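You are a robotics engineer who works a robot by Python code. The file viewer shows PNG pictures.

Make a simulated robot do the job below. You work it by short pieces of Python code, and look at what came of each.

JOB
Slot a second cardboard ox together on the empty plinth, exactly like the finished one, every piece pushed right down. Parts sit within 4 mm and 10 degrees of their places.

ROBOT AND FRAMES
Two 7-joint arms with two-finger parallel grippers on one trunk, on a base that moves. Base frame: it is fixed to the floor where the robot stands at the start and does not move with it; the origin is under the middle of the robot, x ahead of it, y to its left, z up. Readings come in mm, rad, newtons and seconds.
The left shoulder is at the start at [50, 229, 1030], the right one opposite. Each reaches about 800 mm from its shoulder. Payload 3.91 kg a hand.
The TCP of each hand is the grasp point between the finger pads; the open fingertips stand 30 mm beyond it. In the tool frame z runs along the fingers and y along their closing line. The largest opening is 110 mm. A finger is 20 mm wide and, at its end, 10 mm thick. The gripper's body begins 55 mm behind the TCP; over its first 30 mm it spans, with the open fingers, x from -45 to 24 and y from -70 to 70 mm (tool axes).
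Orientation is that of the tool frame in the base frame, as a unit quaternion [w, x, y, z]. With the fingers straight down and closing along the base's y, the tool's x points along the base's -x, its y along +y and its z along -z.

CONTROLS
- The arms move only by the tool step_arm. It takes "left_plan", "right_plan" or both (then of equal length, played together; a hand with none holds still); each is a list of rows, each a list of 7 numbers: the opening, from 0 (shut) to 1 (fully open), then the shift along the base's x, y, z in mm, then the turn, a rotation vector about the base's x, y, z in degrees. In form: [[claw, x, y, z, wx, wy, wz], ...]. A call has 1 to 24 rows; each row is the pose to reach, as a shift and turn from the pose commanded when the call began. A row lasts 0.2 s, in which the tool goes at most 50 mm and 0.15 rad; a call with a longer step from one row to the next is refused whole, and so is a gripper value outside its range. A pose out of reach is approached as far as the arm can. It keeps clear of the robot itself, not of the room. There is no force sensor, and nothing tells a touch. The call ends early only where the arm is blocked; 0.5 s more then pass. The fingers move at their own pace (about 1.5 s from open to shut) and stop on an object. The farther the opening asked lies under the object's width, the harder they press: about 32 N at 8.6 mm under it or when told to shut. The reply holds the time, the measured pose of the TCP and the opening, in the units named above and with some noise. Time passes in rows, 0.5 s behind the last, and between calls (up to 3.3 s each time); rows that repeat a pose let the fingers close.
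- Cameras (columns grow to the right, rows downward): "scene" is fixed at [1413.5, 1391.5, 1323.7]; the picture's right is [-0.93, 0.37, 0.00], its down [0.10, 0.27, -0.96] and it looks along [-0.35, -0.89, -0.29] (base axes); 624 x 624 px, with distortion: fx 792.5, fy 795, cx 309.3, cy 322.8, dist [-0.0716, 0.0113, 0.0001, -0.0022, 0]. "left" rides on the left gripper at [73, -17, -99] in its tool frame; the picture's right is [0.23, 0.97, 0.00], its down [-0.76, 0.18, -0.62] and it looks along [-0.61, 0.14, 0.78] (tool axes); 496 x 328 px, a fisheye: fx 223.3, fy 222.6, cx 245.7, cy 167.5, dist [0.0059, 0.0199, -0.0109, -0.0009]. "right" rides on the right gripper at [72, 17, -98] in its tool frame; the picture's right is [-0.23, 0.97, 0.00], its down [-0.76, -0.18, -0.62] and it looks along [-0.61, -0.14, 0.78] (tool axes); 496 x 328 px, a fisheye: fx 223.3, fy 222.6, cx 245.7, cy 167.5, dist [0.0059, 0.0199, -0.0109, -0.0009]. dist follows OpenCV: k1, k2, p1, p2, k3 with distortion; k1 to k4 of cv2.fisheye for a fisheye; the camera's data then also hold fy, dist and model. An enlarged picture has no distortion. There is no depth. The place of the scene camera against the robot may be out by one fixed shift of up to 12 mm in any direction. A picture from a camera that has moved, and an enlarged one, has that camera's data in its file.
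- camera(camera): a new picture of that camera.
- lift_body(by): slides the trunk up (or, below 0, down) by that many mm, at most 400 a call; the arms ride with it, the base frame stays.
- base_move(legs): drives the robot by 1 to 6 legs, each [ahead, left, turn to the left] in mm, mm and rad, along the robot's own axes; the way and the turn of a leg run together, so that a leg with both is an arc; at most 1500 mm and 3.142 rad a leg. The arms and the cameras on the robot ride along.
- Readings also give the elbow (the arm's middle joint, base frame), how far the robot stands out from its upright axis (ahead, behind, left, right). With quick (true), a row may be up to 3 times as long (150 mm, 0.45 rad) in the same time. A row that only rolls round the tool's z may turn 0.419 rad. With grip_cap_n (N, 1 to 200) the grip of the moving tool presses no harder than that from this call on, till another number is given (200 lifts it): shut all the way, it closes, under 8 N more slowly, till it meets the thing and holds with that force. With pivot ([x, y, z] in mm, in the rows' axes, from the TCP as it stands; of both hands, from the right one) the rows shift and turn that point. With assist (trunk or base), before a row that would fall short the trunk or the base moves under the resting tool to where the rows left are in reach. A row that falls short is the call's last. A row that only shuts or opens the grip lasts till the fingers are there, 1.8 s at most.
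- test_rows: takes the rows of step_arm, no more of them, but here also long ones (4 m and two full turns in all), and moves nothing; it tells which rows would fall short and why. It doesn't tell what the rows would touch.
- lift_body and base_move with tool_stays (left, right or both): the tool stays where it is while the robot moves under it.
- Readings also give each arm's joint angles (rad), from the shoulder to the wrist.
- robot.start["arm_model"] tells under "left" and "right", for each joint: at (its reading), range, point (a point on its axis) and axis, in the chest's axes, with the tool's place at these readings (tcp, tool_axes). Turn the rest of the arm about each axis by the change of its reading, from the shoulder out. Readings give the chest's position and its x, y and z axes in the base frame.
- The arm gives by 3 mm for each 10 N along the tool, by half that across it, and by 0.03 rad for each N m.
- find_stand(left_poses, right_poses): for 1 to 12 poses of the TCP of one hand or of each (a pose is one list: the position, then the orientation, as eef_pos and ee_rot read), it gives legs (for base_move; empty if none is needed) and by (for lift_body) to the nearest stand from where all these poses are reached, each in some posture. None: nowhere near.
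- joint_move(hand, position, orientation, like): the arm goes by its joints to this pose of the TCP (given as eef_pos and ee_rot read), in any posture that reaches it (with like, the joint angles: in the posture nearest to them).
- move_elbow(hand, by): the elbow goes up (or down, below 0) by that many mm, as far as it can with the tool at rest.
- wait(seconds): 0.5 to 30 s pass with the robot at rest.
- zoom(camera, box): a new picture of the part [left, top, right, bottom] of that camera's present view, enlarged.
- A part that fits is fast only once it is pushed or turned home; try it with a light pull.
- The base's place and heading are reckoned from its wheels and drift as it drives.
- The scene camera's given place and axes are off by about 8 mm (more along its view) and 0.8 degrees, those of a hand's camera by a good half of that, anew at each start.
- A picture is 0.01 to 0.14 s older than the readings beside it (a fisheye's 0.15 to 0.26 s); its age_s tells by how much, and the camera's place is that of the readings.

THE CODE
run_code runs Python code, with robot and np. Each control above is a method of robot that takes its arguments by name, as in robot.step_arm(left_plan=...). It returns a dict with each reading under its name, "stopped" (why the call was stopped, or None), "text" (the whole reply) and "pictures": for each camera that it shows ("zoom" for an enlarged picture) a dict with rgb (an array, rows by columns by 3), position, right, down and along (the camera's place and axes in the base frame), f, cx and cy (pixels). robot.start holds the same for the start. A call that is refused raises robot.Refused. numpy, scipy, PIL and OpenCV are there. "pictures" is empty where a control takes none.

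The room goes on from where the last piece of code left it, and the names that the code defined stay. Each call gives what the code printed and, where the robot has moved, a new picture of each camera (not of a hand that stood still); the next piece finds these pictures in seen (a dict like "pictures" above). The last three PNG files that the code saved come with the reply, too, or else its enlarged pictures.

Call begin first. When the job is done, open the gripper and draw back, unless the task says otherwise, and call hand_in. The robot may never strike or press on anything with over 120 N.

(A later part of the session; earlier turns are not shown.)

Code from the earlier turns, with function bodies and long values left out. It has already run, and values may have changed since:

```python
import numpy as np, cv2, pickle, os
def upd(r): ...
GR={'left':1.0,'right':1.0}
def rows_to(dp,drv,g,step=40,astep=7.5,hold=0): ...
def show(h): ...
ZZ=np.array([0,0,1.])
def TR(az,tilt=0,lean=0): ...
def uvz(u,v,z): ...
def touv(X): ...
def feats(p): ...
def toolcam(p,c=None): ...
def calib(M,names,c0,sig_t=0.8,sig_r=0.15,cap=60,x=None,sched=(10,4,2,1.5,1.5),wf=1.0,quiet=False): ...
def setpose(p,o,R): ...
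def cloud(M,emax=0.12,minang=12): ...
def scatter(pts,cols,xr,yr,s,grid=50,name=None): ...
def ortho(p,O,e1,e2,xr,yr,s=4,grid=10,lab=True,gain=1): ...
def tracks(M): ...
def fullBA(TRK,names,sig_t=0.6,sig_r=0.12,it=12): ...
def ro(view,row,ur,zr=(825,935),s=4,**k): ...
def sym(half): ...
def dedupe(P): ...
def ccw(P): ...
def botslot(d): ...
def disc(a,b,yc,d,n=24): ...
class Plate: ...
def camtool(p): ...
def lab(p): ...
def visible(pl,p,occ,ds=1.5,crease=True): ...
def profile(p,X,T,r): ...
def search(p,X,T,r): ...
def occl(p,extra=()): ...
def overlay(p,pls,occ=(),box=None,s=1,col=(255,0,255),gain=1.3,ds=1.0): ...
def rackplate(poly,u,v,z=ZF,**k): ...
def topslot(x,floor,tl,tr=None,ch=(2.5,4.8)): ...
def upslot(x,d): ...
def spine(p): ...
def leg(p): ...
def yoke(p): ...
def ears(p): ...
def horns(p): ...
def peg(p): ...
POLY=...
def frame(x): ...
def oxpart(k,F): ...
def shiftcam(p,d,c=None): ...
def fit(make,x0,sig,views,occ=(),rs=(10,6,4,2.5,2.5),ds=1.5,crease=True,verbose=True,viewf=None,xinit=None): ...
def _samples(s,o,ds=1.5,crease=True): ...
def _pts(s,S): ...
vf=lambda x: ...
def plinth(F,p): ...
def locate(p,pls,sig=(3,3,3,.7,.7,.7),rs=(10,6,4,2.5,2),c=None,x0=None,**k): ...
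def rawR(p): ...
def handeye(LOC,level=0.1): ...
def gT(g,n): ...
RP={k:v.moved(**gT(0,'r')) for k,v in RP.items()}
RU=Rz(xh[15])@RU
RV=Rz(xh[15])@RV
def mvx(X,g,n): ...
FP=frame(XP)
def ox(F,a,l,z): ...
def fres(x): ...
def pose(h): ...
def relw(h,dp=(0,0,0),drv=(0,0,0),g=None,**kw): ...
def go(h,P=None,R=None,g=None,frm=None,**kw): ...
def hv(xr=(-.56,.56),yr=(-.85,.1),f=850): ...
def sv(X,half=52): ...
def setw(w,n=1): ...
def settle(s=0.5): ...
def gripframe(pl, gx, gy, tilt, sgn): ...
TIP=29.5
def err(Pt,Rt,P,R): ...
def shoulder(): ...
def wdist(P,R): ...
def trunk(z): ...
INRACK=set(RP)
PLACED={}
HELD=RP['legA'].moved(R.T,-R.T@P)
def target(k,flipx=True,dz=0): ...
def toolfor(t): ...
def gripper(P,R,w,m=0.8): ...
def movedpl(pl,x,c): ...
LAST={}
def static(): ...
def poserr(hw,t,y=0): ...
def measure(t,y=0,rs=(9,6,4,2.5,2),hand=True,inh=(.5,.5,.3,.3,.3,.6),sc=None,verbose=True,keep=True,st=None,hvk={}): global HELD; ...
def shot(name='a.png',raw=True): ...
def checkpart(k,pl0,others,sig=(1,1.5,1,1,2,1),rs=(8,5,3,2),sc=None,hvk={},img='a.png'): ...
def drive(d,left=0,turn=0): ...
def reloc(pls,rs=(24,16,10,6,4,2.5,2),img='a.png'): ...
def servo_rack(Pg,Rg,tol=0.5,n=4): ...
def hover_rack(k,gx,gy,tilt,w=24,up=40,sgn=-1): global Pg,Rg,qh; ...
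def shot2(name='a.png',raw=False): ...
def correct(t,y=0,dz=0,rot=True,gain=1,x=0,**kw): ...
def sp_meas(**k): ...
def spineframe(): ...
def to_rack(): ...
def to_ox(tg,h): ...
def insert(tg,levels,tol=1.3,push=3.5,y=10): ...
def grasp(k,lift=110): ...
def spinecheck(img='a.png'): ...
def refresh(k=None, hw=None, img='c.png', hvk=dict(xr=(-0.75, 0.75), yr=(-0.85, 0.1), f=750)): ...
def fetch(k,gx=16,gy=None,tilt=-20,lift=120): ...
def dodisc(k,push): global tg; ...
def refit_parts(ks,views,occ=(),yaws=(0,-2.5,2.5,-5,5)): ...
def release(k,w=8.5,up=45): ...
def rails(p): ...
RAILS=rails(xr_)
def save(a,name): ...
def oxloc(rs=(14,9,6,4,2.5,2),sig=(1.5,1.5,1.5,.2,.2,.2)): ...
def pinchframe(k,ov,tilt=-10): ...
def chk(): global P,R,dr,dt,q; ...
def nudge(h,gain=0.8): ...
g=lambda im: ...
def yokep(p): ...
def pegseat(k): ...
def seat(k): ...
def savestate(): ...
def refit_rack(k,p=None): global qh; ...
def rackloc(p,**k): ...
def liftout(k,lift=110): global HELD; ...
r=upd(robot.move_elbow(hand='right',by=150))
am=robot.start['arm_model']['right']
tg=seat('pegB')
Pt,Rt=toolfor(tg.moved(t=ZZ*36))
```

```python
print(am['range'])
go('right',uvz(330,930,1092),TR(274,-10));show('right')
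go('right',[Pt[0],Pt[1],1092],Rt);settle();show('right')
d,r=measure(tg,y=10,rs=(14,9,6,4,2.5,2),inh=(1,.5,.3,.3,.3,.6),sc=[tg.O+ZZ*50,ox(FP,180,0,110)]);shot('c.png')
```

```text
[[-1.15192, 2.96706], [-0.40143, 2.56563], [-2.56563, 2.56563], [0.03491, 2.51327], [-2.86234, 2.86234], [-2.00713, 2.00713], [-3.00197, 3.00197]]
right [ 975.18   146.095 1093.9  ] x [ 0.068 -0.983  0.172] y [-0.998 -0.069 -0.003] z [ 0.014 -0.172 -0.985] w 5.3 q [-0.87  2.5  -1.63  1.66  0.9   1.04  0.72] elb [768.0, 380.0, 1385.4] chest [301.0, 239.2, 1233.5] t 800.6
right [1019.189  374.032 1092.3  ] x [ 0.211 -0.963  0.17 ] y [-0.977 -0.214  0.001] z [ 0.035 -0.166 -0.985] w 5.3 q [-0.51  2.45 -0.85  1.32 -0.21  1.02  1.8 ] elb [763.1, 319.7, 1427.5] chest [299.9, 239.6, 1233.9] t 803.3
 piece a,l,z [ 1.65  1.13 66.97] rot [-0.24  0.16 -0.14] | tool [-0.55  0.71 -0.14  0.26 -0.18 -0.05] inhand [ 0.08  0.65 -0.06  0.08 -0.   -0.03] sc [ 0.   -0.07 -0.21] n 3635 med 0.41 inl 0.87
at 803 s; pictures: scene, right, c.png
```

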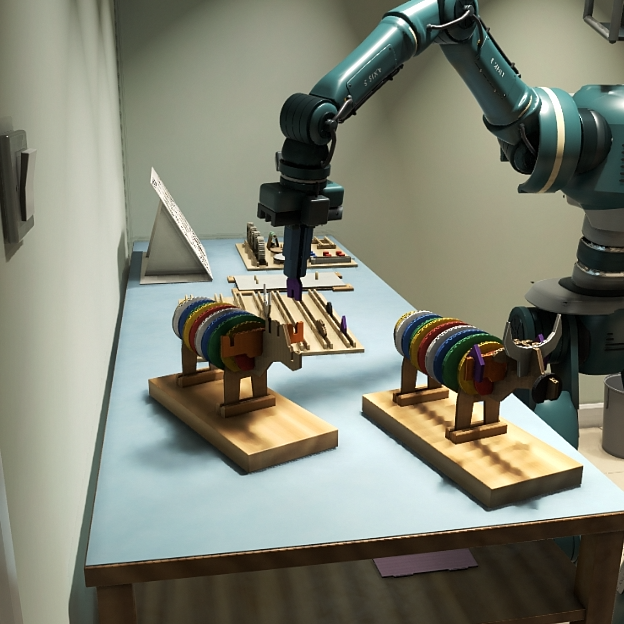

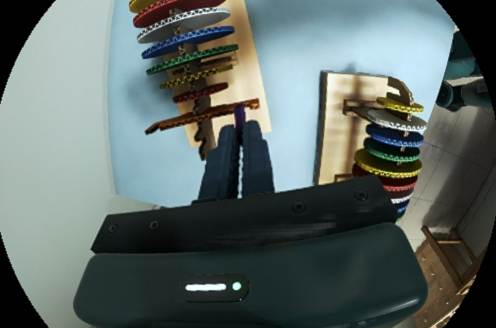

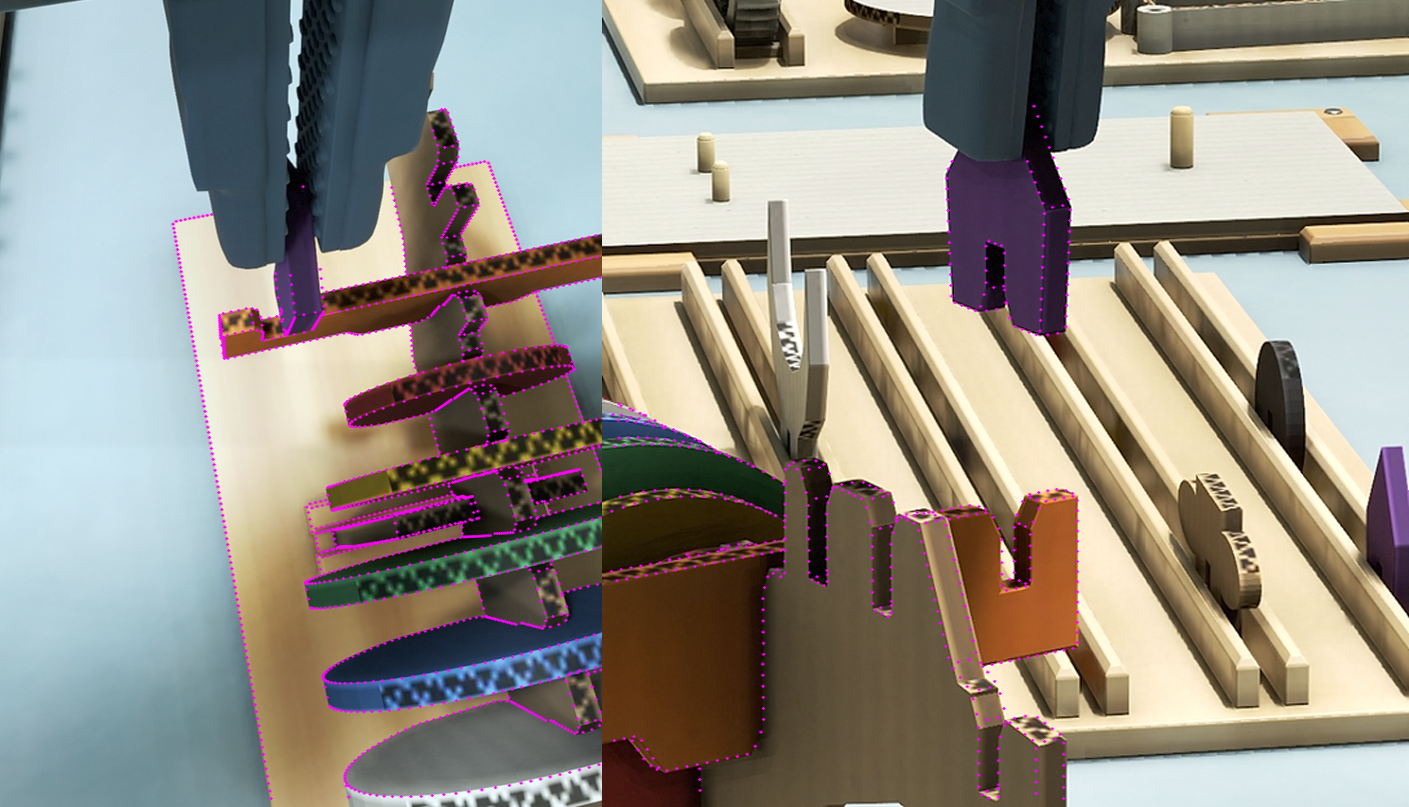

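```python
hw=LAST['hw'];oc=LAST['st']+gripper(LAST['P'],LAST['R'],LAST['w'],m=1.8)[:2]
x,info=fit(lambda x:[Plate(ccw(peg(x[:5])),hw.O+hw.e2*x[5],hw.e1,hw.e2)],[14.3,15.2,16.8,24.3,46.3,0],[1,1,1,1,1,1],LAST['vs'],occ=oc,rs=(8,5,3,2.5),ds=0.8)
correct(tg,y=10,dz=36-d[2],step_=6,hold=1);settle()
SCP=[tg.O+ZZ*30]
d,r=measure(tg,y=10,sc=SCP);shot('c.png')
```

```text
fit [13.91 15.13 16.99 23.93 45.97  0.02] sd [0.16 0.09 0.11 0.14 0.69 0.05] n 355/359 med 0.16 inl 0.83
 piece a,l,z [-0.37 -2.09 35.89] rot [ 0.06 -0.23 -0.09] | tool [-0.22 -0.87 -0.67  0.2  -0.23  0.04] inhand [ 0.1   0.2  -0.07  0.05  0.02  0.03] sc [ 0.03 -0.08 -0.18] n 2263 med 0.43 inl 0.87
at 805 s; pictures: scene, right, c.png
```

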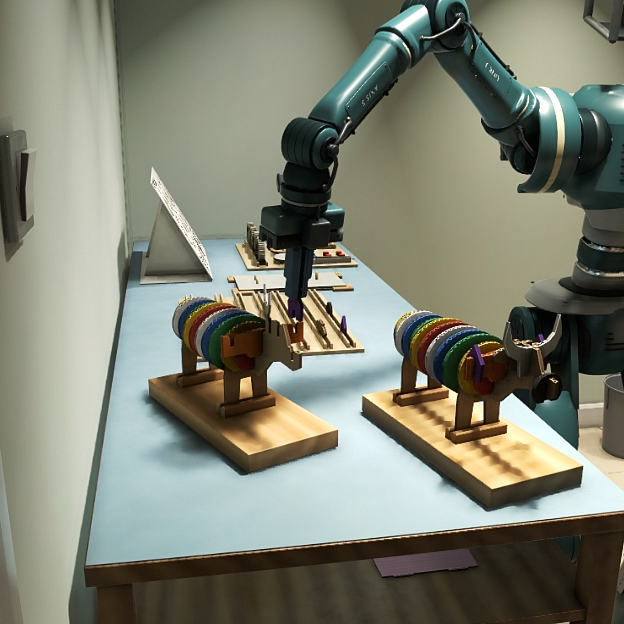

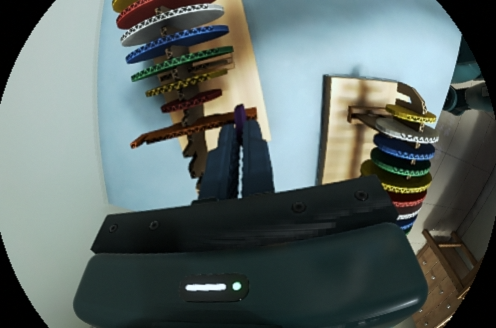

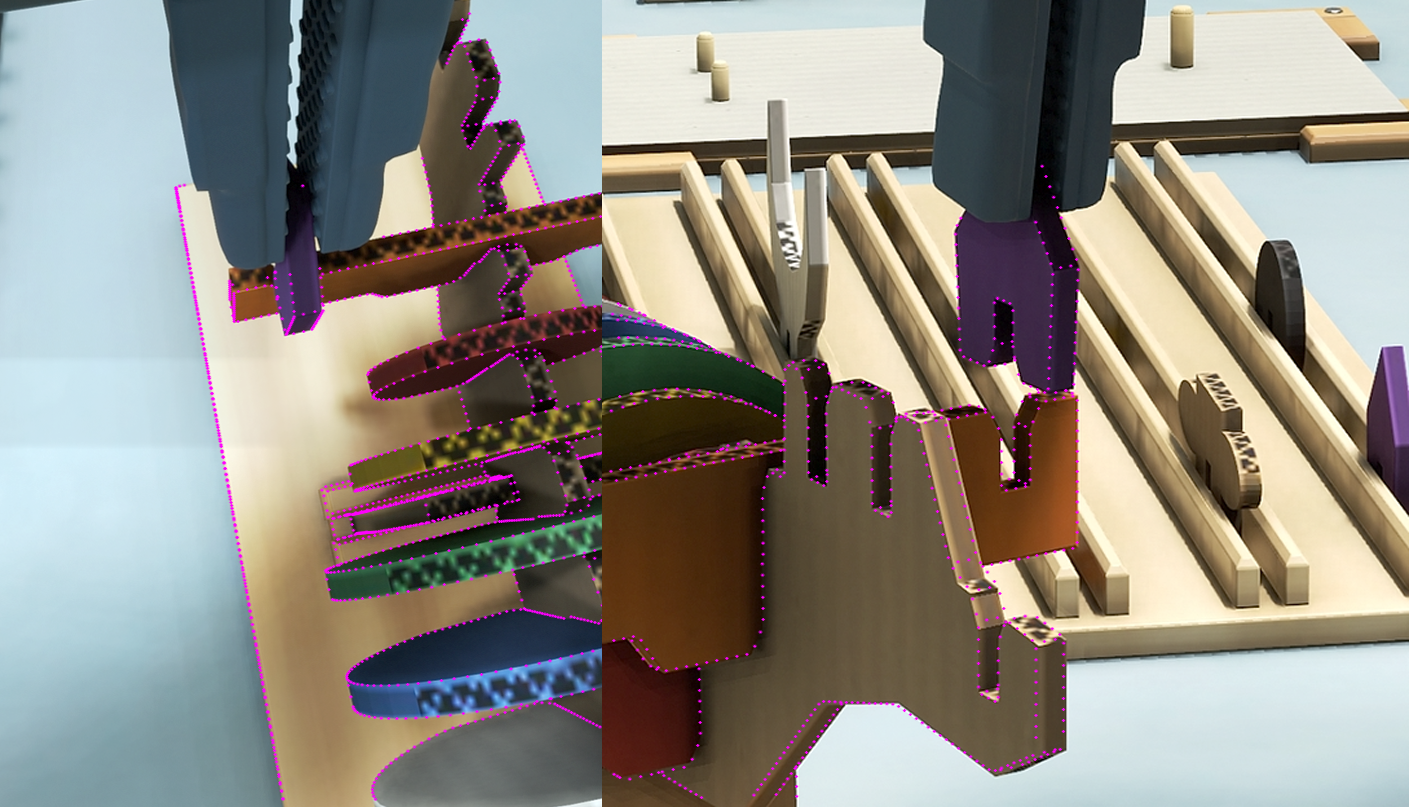

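```python
POLY['pegA']=POLY['pegB']=ccw(peg([13.95,15.1,17.0,24.0,46.0]));HELD.poly=POLY['pegB']
def pegseat(k):
    y=PLACED['yoke'];Lw=FP[2];s=np.sign(y.e1@Lw)*(1 if k=='pegA' else -1)
    e1=y.n*np.sign(y.n@FP[1])
    return Plate(POLY[k],y.W([s*51.95,21.82-13.95,0])[0],e1,y.e2,name=k)
tg=seat('pegB')
d=insert(tg,[27,18,9,3],tol=0.9,push=-0.3)
shot('c.png')
```

```text
piece a,l,z [ 0.67 -0.83 35.11] rot [ 0.09 -0.22 -0.12] | tool [-0.14  0.1  -1.47  0.18 -0.15  0.05] inhand [0.12 0.04 0.01 0.02 0.01 0.02] sc [ 0.01 -0.02 -0.23] n 2066 med 0.41 inl 0.85
 piece a,l,z [ 0.05 -0.13 26.82] rot [ 0.18 -0.26 -0.11] | tool [-0.19 -0.12 -1.13  0.19 -0.11  0.01] inhand [-0.01  0.01 -0.06  0.06  0.01 -0.06] sc [ 0.05 -0.05 -0.19] n 2034 med 0.40 inl 0.85
 piece a,l,z [-0.32 -0.28 18.36] rot [ 0.26 -0.35 -0.12] | tool [ 0.11 -0.8  -1.03  0.23 -0.18 -0.05] inhand [-0.07 -0.22 -0.11  0.09  0.   -0.09] sc [ 0.02  0.07 -0.25] n 1987 med 0.46 inl 0.81
 piece a,l,z [ 0.13 -0.52  8.6 ] rot [ 0.38 -0.34 -0.17] | tool [ 0.01  0.87 -1.08  0.2  -0.02  0.03] inhand [-0.02  0.03  0.01  0.01 -0.04 -0.01] sc [ 0.35 -0.15 -0.11] n 1844 med 0.46 inl 0.79
 piece a,l,z [ 0.22 -0.38  4.39] rot [ 0.43 -0.36 -0.19] | tool [ 0.6  -0.01 -0.14  0.26 -0.01 -0.13] inhand [-0.    0.02 -0.03  0.   -0.02 -0.02] sc [ 0.37 -0.12 -0.16] n 1828 med 0.47 inl 0.80
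 piece a,l,z [-0.28  0.    0.12] rot [ 0.35 -0.4  -0.13] | tool [ 0.55  0.32 -0.85  0.21 -0.08 -0.02] inhand [ 0.01  0.04 -0.03  0.    0.06 -0.01] sc [ 0.18 -0.14 -0.13] n 1841 med 0.47 inl 0.82
at 815 s; pictures: scene, right, c.png
```

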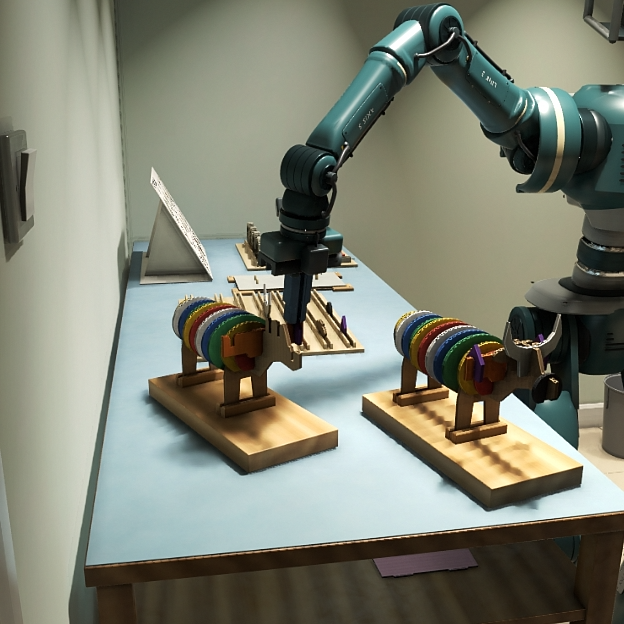

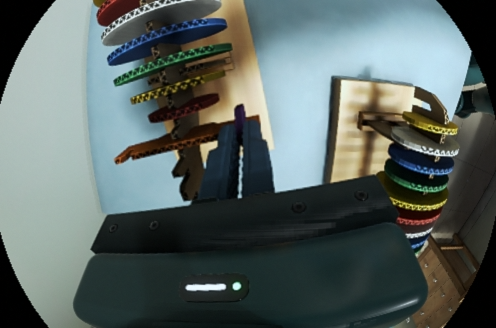

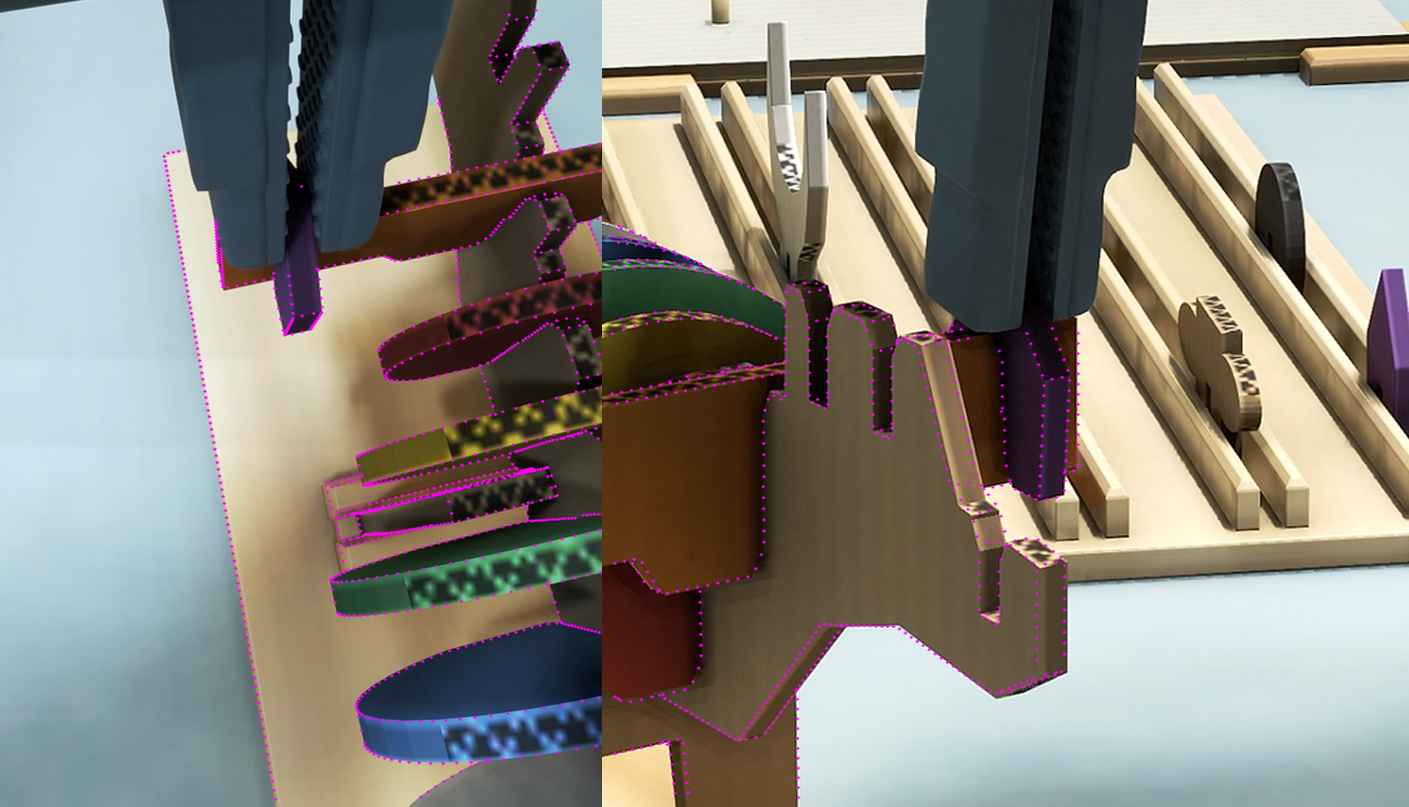

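```python
release('pegB',w=10);show('right');savestate()
```

```text
opened to 10.3
 spine at rear/front leg [array([ 0.35, -0.19, -0.45]), array([ 0.35,  0.26, -0.12])] rot [-0.09  0.13 -0.17] inl 0.84
  pegB against its seat a,l,z [ 0.5  -0.36 -1.77] rot [-1.45 -0.95 -0.21]
   yoke a,l,z [-0.18 -0.57  0.18] rot [-1.4   0.08 -0.09] n 620 inl 0.80
right [1019.89   372.732 1075.8  ] x [ 0.218 -0.96   0.176] y [-0.975 -0.22   0.007] z [ 0.032 -0.174 -0.984] w 10.3 q [-0.5   2.4  -0.81  1.33 -0.28  1.    1.84] elb [770.7, 312.0, 1420.9] chest [299.9, 239.6, 1234.2] t 820.2
at 820 s; pictures: scene, right, c.png
```

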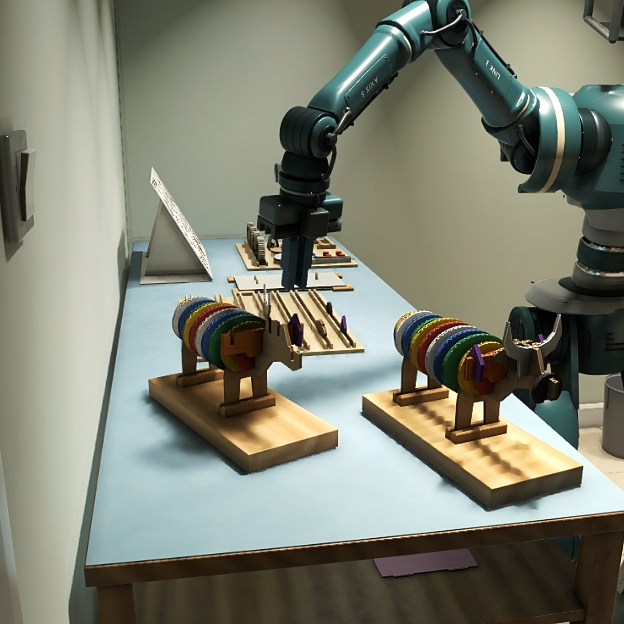

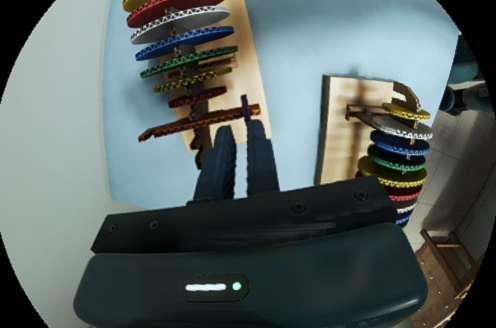

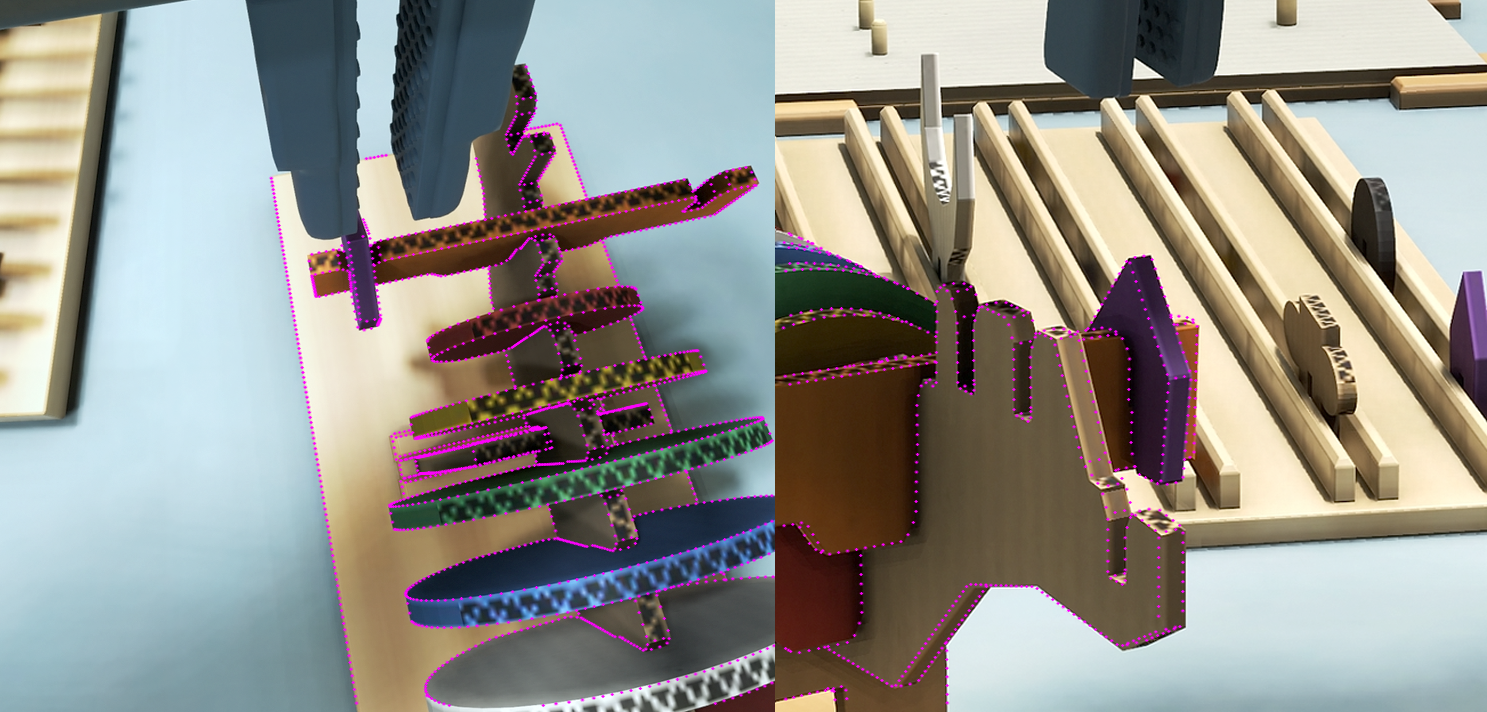

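```python
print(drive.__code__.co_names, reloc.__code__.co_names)
relw('right',ZZ*35,step_=20)
drive(80);settle();show('right');print(touv(shoulder()))
# look back at the ox
Pv=np.array([1022.,365,1105]);go('right',Pv,TR(282,-10));settle()
reloc(static(),img='c.png');print(touv(shoulder()));show('right')
```

```text
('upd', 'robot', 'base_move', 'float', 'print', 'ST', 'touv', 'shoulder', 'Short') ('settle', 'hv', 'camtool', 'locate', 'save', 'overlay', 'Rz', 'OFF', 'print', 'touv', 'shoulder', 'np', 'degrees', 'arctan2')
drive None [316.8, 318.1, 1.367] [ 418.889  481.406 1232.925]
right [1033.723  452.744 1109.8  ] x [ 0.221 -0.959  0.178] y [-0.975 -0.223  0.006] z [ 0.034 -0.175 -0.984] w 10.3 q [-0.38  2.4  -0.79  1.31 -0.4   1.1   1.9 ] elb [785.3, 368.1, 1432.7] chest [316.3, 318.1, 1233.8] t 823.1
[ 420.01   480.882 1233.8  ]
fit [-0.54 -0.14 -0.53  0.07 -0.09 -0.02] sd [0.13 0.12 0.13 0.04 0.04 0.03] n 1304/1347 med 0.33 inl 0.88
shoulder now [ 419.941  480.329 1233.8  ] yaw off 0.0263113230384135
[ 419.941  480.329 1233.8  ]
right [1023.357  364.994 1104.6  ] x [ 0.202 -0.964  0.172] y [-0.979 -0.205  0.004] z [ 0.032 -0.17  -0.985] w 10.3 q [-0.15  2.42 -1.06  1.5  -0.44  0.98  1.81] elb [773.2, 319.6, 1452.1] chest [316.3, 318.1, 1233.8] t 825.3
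at 825 s; pictures: scene, right, left, c.png
```

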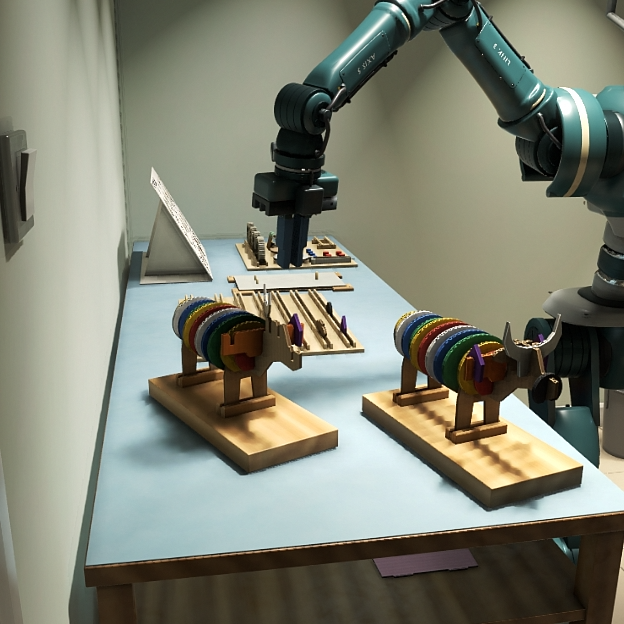

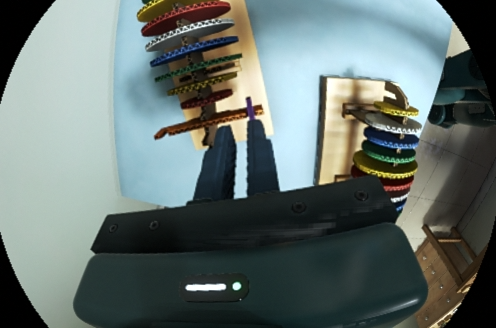

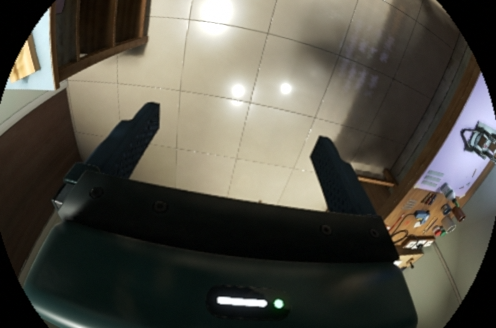

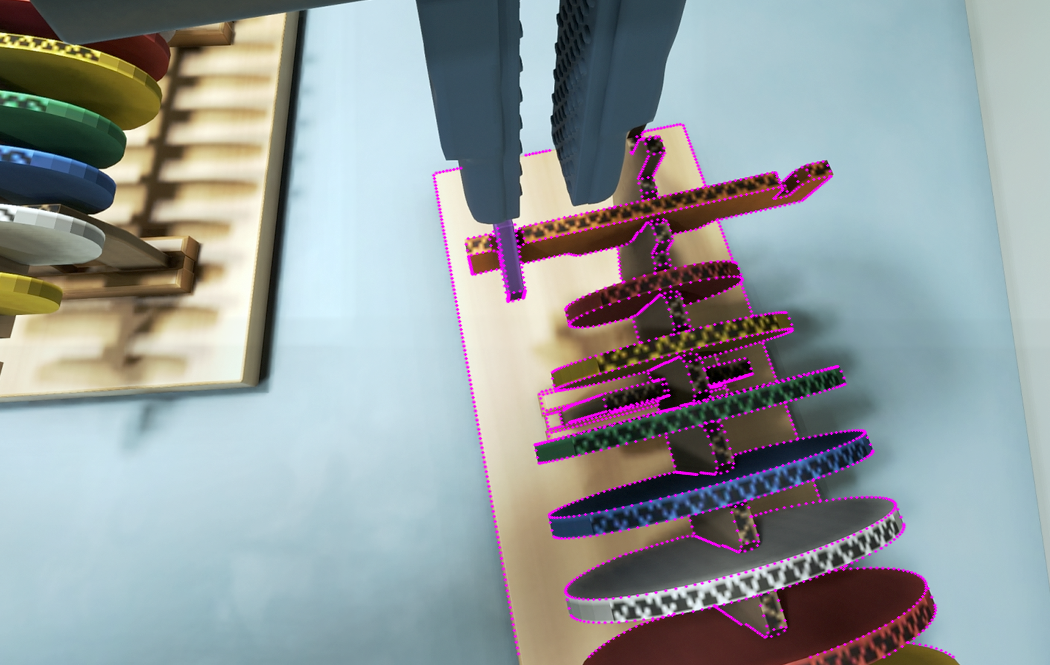

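```python
setw(24)
go('right',uvz(250,940,1090),TR(270,-10));show('right')
go('right',uvz(120,880,1010),TR(258.8,-10));show('right')
RP['pegA'].poly=POLY['pegA']
hover_rack('pegA',0,34,-10);show('right')
refit_rack('pegA')
Pg,Rg=gripframe(RP['pegA'],0,34,-10,-1);print(err(Pg+ZZ*40,Rg,*camtool(qh)))
save(overlay(qh,[RP[n] for n in INRACK],occ=RAILS,ds=2,gain=1.6),'c.png')
```

```text
right [ 966.294   66.868 1090.2  ] x [ 0.007 -0.986  0.166] y [-1.    -0.008 -0.002] z [ 0.003 -0.166 -0.986] w 24.2 q [ 0.41  2.49 -1.91  1.5  -0.46  0.87  1.38] elb [730.8, 182.5, 1442.7] chest [316.3, 318.0, 1233.6] t 828.6
right [ 888.748  -49.368 1012.   ] x [-0.195 -0.964  0.183] y [-0.98   0.199  0.   ] z [-0.036 -0.179 -0.983] w 24.2 q [ 0.72  2.47 -2.34  1.45 -0.47  0.71  1.33] elb [717.2, 123.2, 1400.0] chest [316.4, 318.2, 1234.2] t 830.3
 hover err [-1.3 -1.1  3.3] [-0.01 -0.23 -0.09] inl 0.75 wd 401
right [772.327  -4.721 930.9  ] x [-0.187 -0.967  0.173] y [-0.982  0.19   0.003] z [-0.036 -0.169 -0.985] w 24.2 q [ 0.67  2.41 -2.56  1.89 -0.2   0.2   1.09] elb [729.4, 127.6, 1396.6] chest [316.3, 318.1, 1233.6] t 833.5
   [ 0.73  0.6  -2.46 -0.05 -0.04 -0.2   0.06 -0.    0.01  0.03 -0.    0.  ] 967 0.752
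   [ 0.9   0.6  -2.33 -0.04  0.05 -0.22 -2.27 -0.   -0.34 -0.58  0.03  0.  ] 994 0.751
   [ 0.63  0.58 -2.52 -0.04 -0.09 -0.18  1.87  0.    0.16  0.28  0.06 -0.  ] 962 0.754
(array([-2.538, -3.331,  3.215]), array([ 0.006, -0.284, -0.042]))
at 834 s; pictures: scene, right, c.png
```

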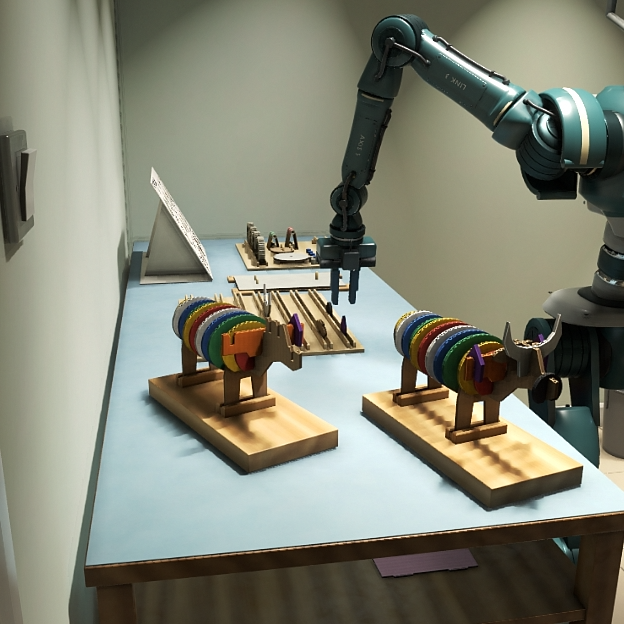

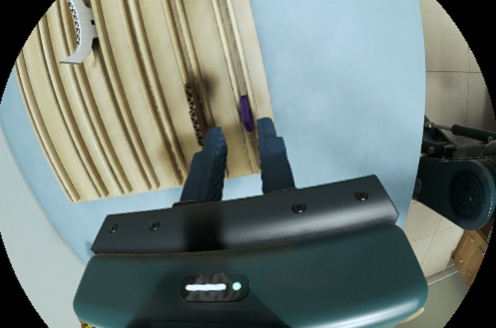

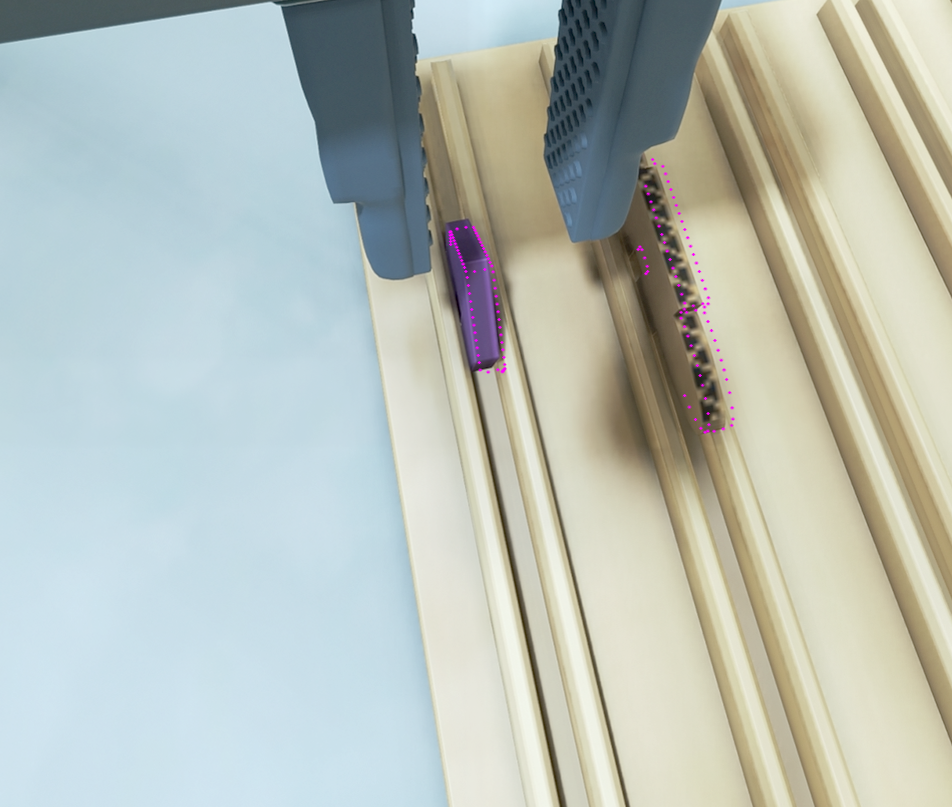

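```python
RP['pegA']=Plate(POLY['pegA'],uvz(137.5,759.0,829.7),RP['ears'].e1,ZZ,name='pegA',ymin=14)
p=hv();P0,R0=camtool(p);pcs=[RP[n] for n in INRACK]
def rackloc(p,verbose=False,**k):
    P0,R0=camtool(p);pcs=[RP[n] for n in INRACK];best=None;sig=[1.5,1.5,1.5,.2,.2,.2]
    vf=lambda x:[shiftcam(p,x,P0)]
    x1,i1=fit(lambda x:pcs,np.zeros(6),sig,None,viewf=vf,occ=RAILS,rs=(12,8,5,3),ds=2,verbose=False)
    for x0 in (x1,np.zeros(6),np.r_[RV*1.5,0,0,0],np.r_[-RV*1.5,0,0,0]):
        x,info=fit(lambda x:pcs+list(RAILS),np.zeros(6),sig,None,viewf=vf,rs=(5,3,2.5,2),ds=3,verbose=False,xinit=x0)
        sc=info['inl']*info['n']/info['N']
        if verbose: print('   ',np.round(x0,2),x.round(2),info['n'],info['N'],'%.2f'%info['inl'])
        if best is None or sc>best[2]: best=(x,info,sc)
        if sc>0.82: break
    return shiftcam(p,best[0],P0),best[0],best[1]
qh,x,info=rackloc(p,verbose=True)
Pg,Rg=gripframe(RP['pegA'],0,34,-10,-1);print(err(Pg+ZZ*40,Rg,*camtool(qh)))
save(overlay(qh,pcs+list(RAILS),ds=3,gain=1.4),'c.png')
```

```text
[ 1.82  0.01 -1.04  0.03 -0.04 -0.02] [ 1.36 -0.07  0.04 -0.02 -0.24 -0.07] 1164 1224 0.88
(array([-1.857, -0.542,  0.871]), array([-0.015,  0.009, -0.216]))
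at 834 s; pictures: c.png
```

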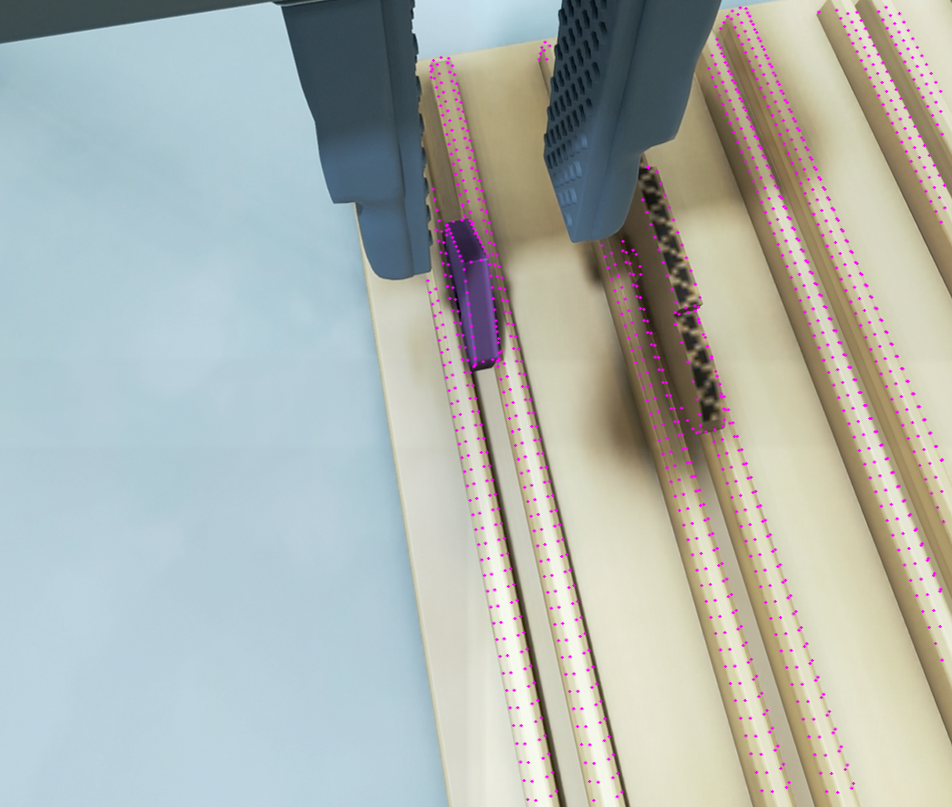

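```python
def liftout(k,lift=110):
    global HELD
    p=hv();q,x0,info=rackloc(p);INRACK.discard(k);P0,R0=camtool(p);oth=[RP[n] for n in INRACK]+list(RAILS);gp=RP[k].L(P0+R0[:,2]*22)[0]*[1,1,0]
    x,info=fit(lambda x:[movedpl(RP[k],x[6:],gp)]+oth,np.zeros(12),[1.5,1.5,1.5,.2,.2,.2,.5,.2,.6,.5,.5,.15],None,viewf=lambda x:[shiftcam(p,x[:6],P0)],rs=(5,3,2.5,2),ds=2,verbose=False,xinit=np.r_[x0,np.zeros(6)])
    q=shiftcam(p,x[:6],P0);P,R=camtool(q);hw=movedpl(RP[k],x[6:],gp);print(' gripped; piece moved',x[6:].round(2),'inl %.2f'%info['inl'],'tip on piece',hw.L(P+R[:,2]*TIP).round(1))
    HELD=hw.moved(R.T,-R.T@P);HELD.ymin=-1e9;HELD.name=k
    save(overlay(q,[hw]+oth,ds=2,gain=1.6)[:,150:-100],'c.png')
    relw('right',[0,0,20],step_=4);relw('right',[0,0,lift-20],step_=20)
grasp('pegA',60);show('right')
```

```text
rack err uvz [-1.12  0.67 -0.46] rot [ 0.01 -0.14 -0.17] n 816 med 0.39 inl 0.87 loc [ 0.2 -0.3  0.8 -0.1 -0.1 -0. ]
 rack err uvz [-0.81 -1.49 -0.53] rot [ 0.02 -0.21  0.32] n 807 med 0.37 inl 0.84 loc [ 0.9 -0.3  1.  -0.1  0.   0. ]
 rack err uvz [-0.4  -0.77 -0.41] rot [ 0.06 -0.13 -0.17] n 818 med 0.39 inl 0.84 loc [ 0.4  0.8  0.6 -0.1  0.   0. ]
NOTE None ['right hand out of reach, approached as far as the arm can: row 1 (row 1: joint 2, 3 at its end (1 is at the shoulder); short by 3.0 mm and 0.0 rad)']
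Traceback (most recent call last):
  File "code129", line 9, in <module>
    grasp('pegA',60);show('right')
    ~~~~~^^^^^^^^^^^
Short: time: 838.1
left_eef_pos: [128.6, 692.1, 1232.0]
left_ee_rot: [0.0, -0.63, 0.777, 0.002]
left_gripper_width: 109.8
left_joint angles: [2.585, 1.059, -2.066, 2.1, -0.972, 1.71, -2.185]
left_elbow: [-136.4, 556.4, 1367.4]
right_eef_pos: [772.4, -4.5, 892.8]
right_ee_rot: [-0.068, -0.634, 0.768, -0.056]
right_gripper_width: 24.2
right_joint angles: [0.969, 2.555, -2.562, 1.84, -1.265, 0.328, 1.988]
right_elbow: [685.2, 69.9, 1362.7]
right hand out of reach, approached as far as the arm can: row 1 (row 1: joint 2, 3 at its end (1 is at the shoulder); short by 3.0 mm and 0.0 rad)
right joints allow a turn about the tool's z of: [1.047, -5.061]
trunk travel left (down, up): [-453.0, 50.0]
robot x, y, heading: [316.8, 318.4, 1.367]
stands out: [377.0, 304.0, 560.0, 567.0]
chest position: [316.3, 318.1, 1233.6]
chest axes: [[0.2006, 0.9797, 0.0], [-0.9797, 0.2006, 0.0], [0.0, 0.0, 1.0]]
at 838 s; pictures: scene, right, 2479_zoom.png, 2480_zoom.png, 2481_zoom.png
```

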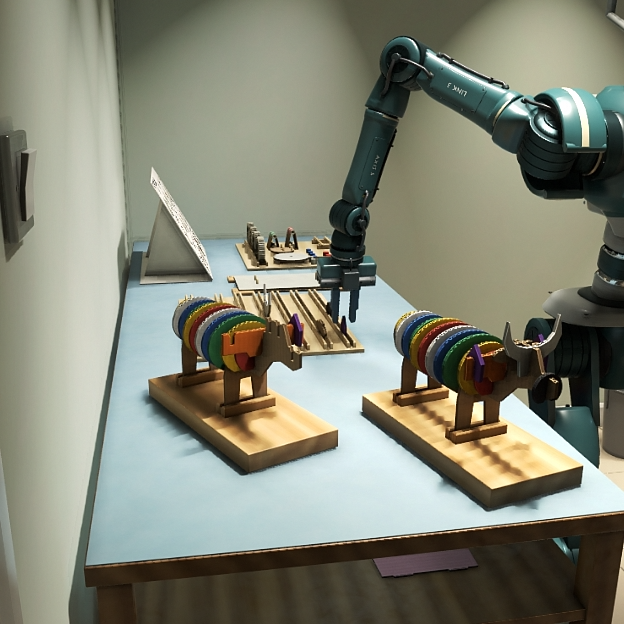

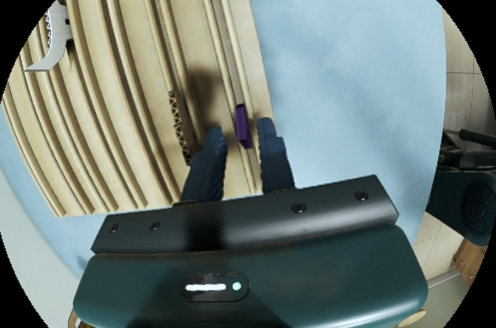

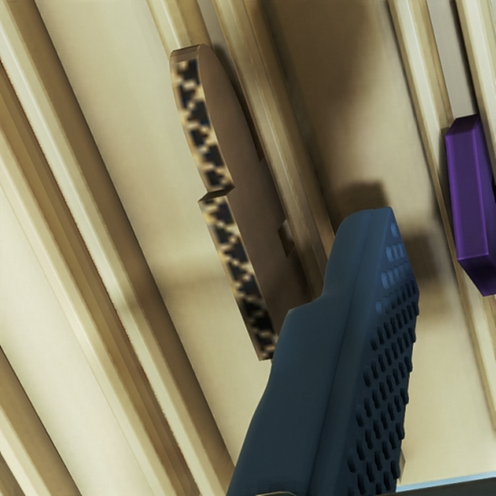

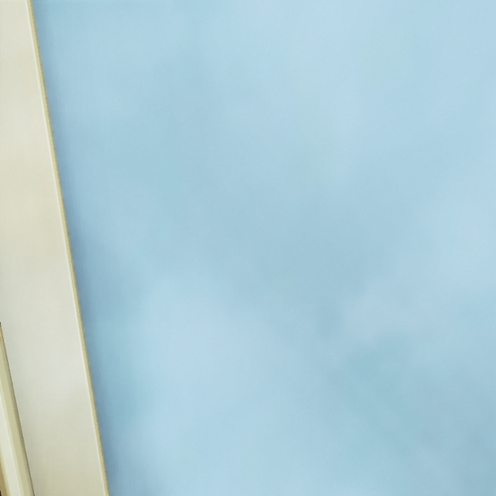

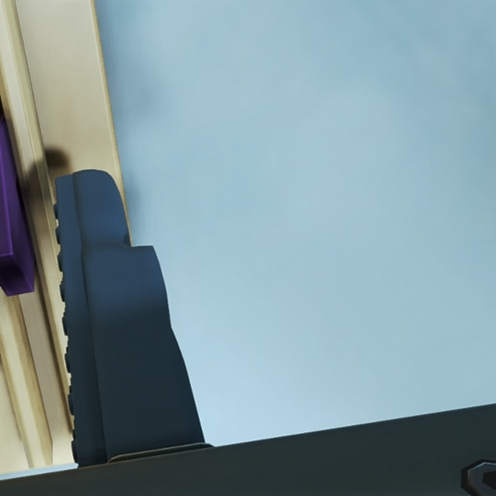

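```python
r=upd(robot.lift_body(by=38));print(r['stopped']);settle();show('right')
r=upd(robot.move_elbow(hand='right',by=40));print(r['stopped'],[l for l in r['text'].split('\n') if 'reach' in l]);show('right')
for tilt in(-10,0,5,10):
    Pk,Rk=gripframe(RP['pegA'],0,34,tilt,-1);Pt,Rt=gripframe(seat('pegA'),0,34,tilt,-1)
    print('  tilt',tilt,'rack wd %.0f'%wdist(Pk,Rk),'ox wd %.0f'%wdist(Pt,Rt),'high %.0f'%wdist(Pt+ZZ*60,Rt))
```

```text
None
right [771.827  -4.621 930.6  ] x [-0.186 -0.967  0.176] y [-0.982  0.189  0.   ] z [-0.033 -0.172 -0.984] w 24.2 q [ 0.97  2.56 -2.56  1.84 -1.27  0.33  1.99] elb [683.4, 71.0, 1398.3] chest [316.2, 318.8, 1271.0] t 839.7
None ['right hand out of reach, approached as far as the arm can: row 1']
right [771.827  -4.721 930.6  ] x [-0.186 -0.967  0.176] y [-0.982  0.189  0.   ] z [-0.033 -0.172 -0.984] w 24.2 q [ 0.97  2.56 -2.56  1.84 -1.27  0.33  1.99] elb [683.4, 71.0, 1398.3] chest [316.2, 318.8, 1271.0] t 840.2
  tilt -10 rack wd 418 ox wd 574 high 571
  tilt 0 rack wd 440 ox wd 576 high 573
  tilt 5 rack wd 452 ox wd 578 high 575
  tilt 10 rack wd 466 ox wd 581 high 578
at 840 s; pictures: scene, right, left
```

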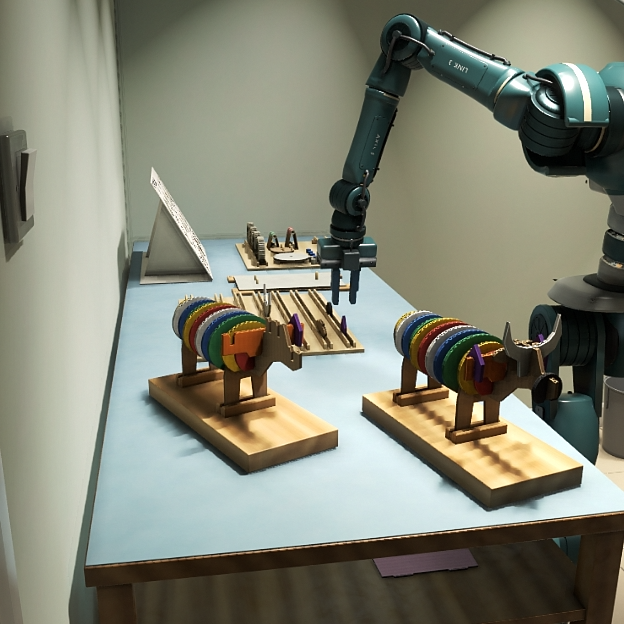

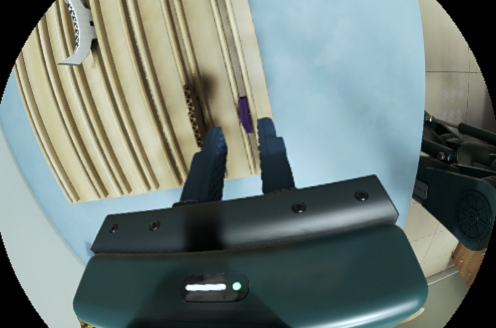

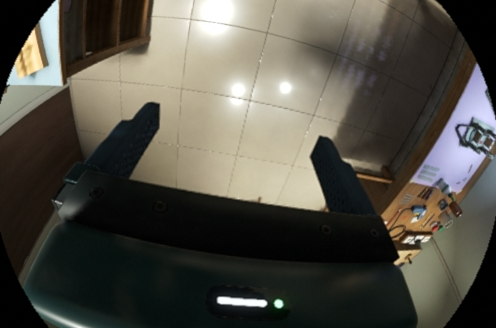

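```python
g=GR['right']
for dp in (RV*40+ZZ*10, RV*80+ZZ*50, RV*120+ZZ*80, RV*60+RU*40+ZZ*50):
    t=robot.test_rows(right_plan=rows_to(dp,np.zeros(3),g,step=10));print(np.round(dp),[l for l in t['text'].split('\n')][:4] if 'text' in t else t)
print(am['at'],np.round(am['point'],0),np.round(am['axis'],2),am['tcp'],am['tool_axes'],am['slides'])
```

```text
[39. -8. 10.] ['every row is in reach']
[ 78. -16.  50.] ['every row is in reach']
[118. -23.  80.] ['every row is in reach']
[67. 28. 50.] ['every row is in reach']
[-0.32481, 2.35864, 0.6339, 1.812, 2.32617, -1.54497, 0.61401] [[  50. -165.    0.]
 [  50. -229.    0.]
 [  71. -295.   62.]
 [ 138. -439.  211.]
 [ 225. -396.  222.]
 [ 392. -278.  217.]
 [ 392. -278.  162.]] [[ 0.   -1.    0.  ]
 [-0.95  0.    0.32]
 [ 0.23 -0.71  0.67]
 [-0.38  0.57  0.73]
 [ 0.82  0.58 -0.03]
 [ 0.58 -0.82  0.  ]
 [ 0.   -0.   -1.  ]] [391.8, -278.1, 27.0] [[-1.0, -0.0002, 0.0], [-0.0002, 1.0, -0.0001], [0.0, -0.0001, -1.0]] [False, False, False, False, False, False, False]
at 840 s; pictures: scene
```

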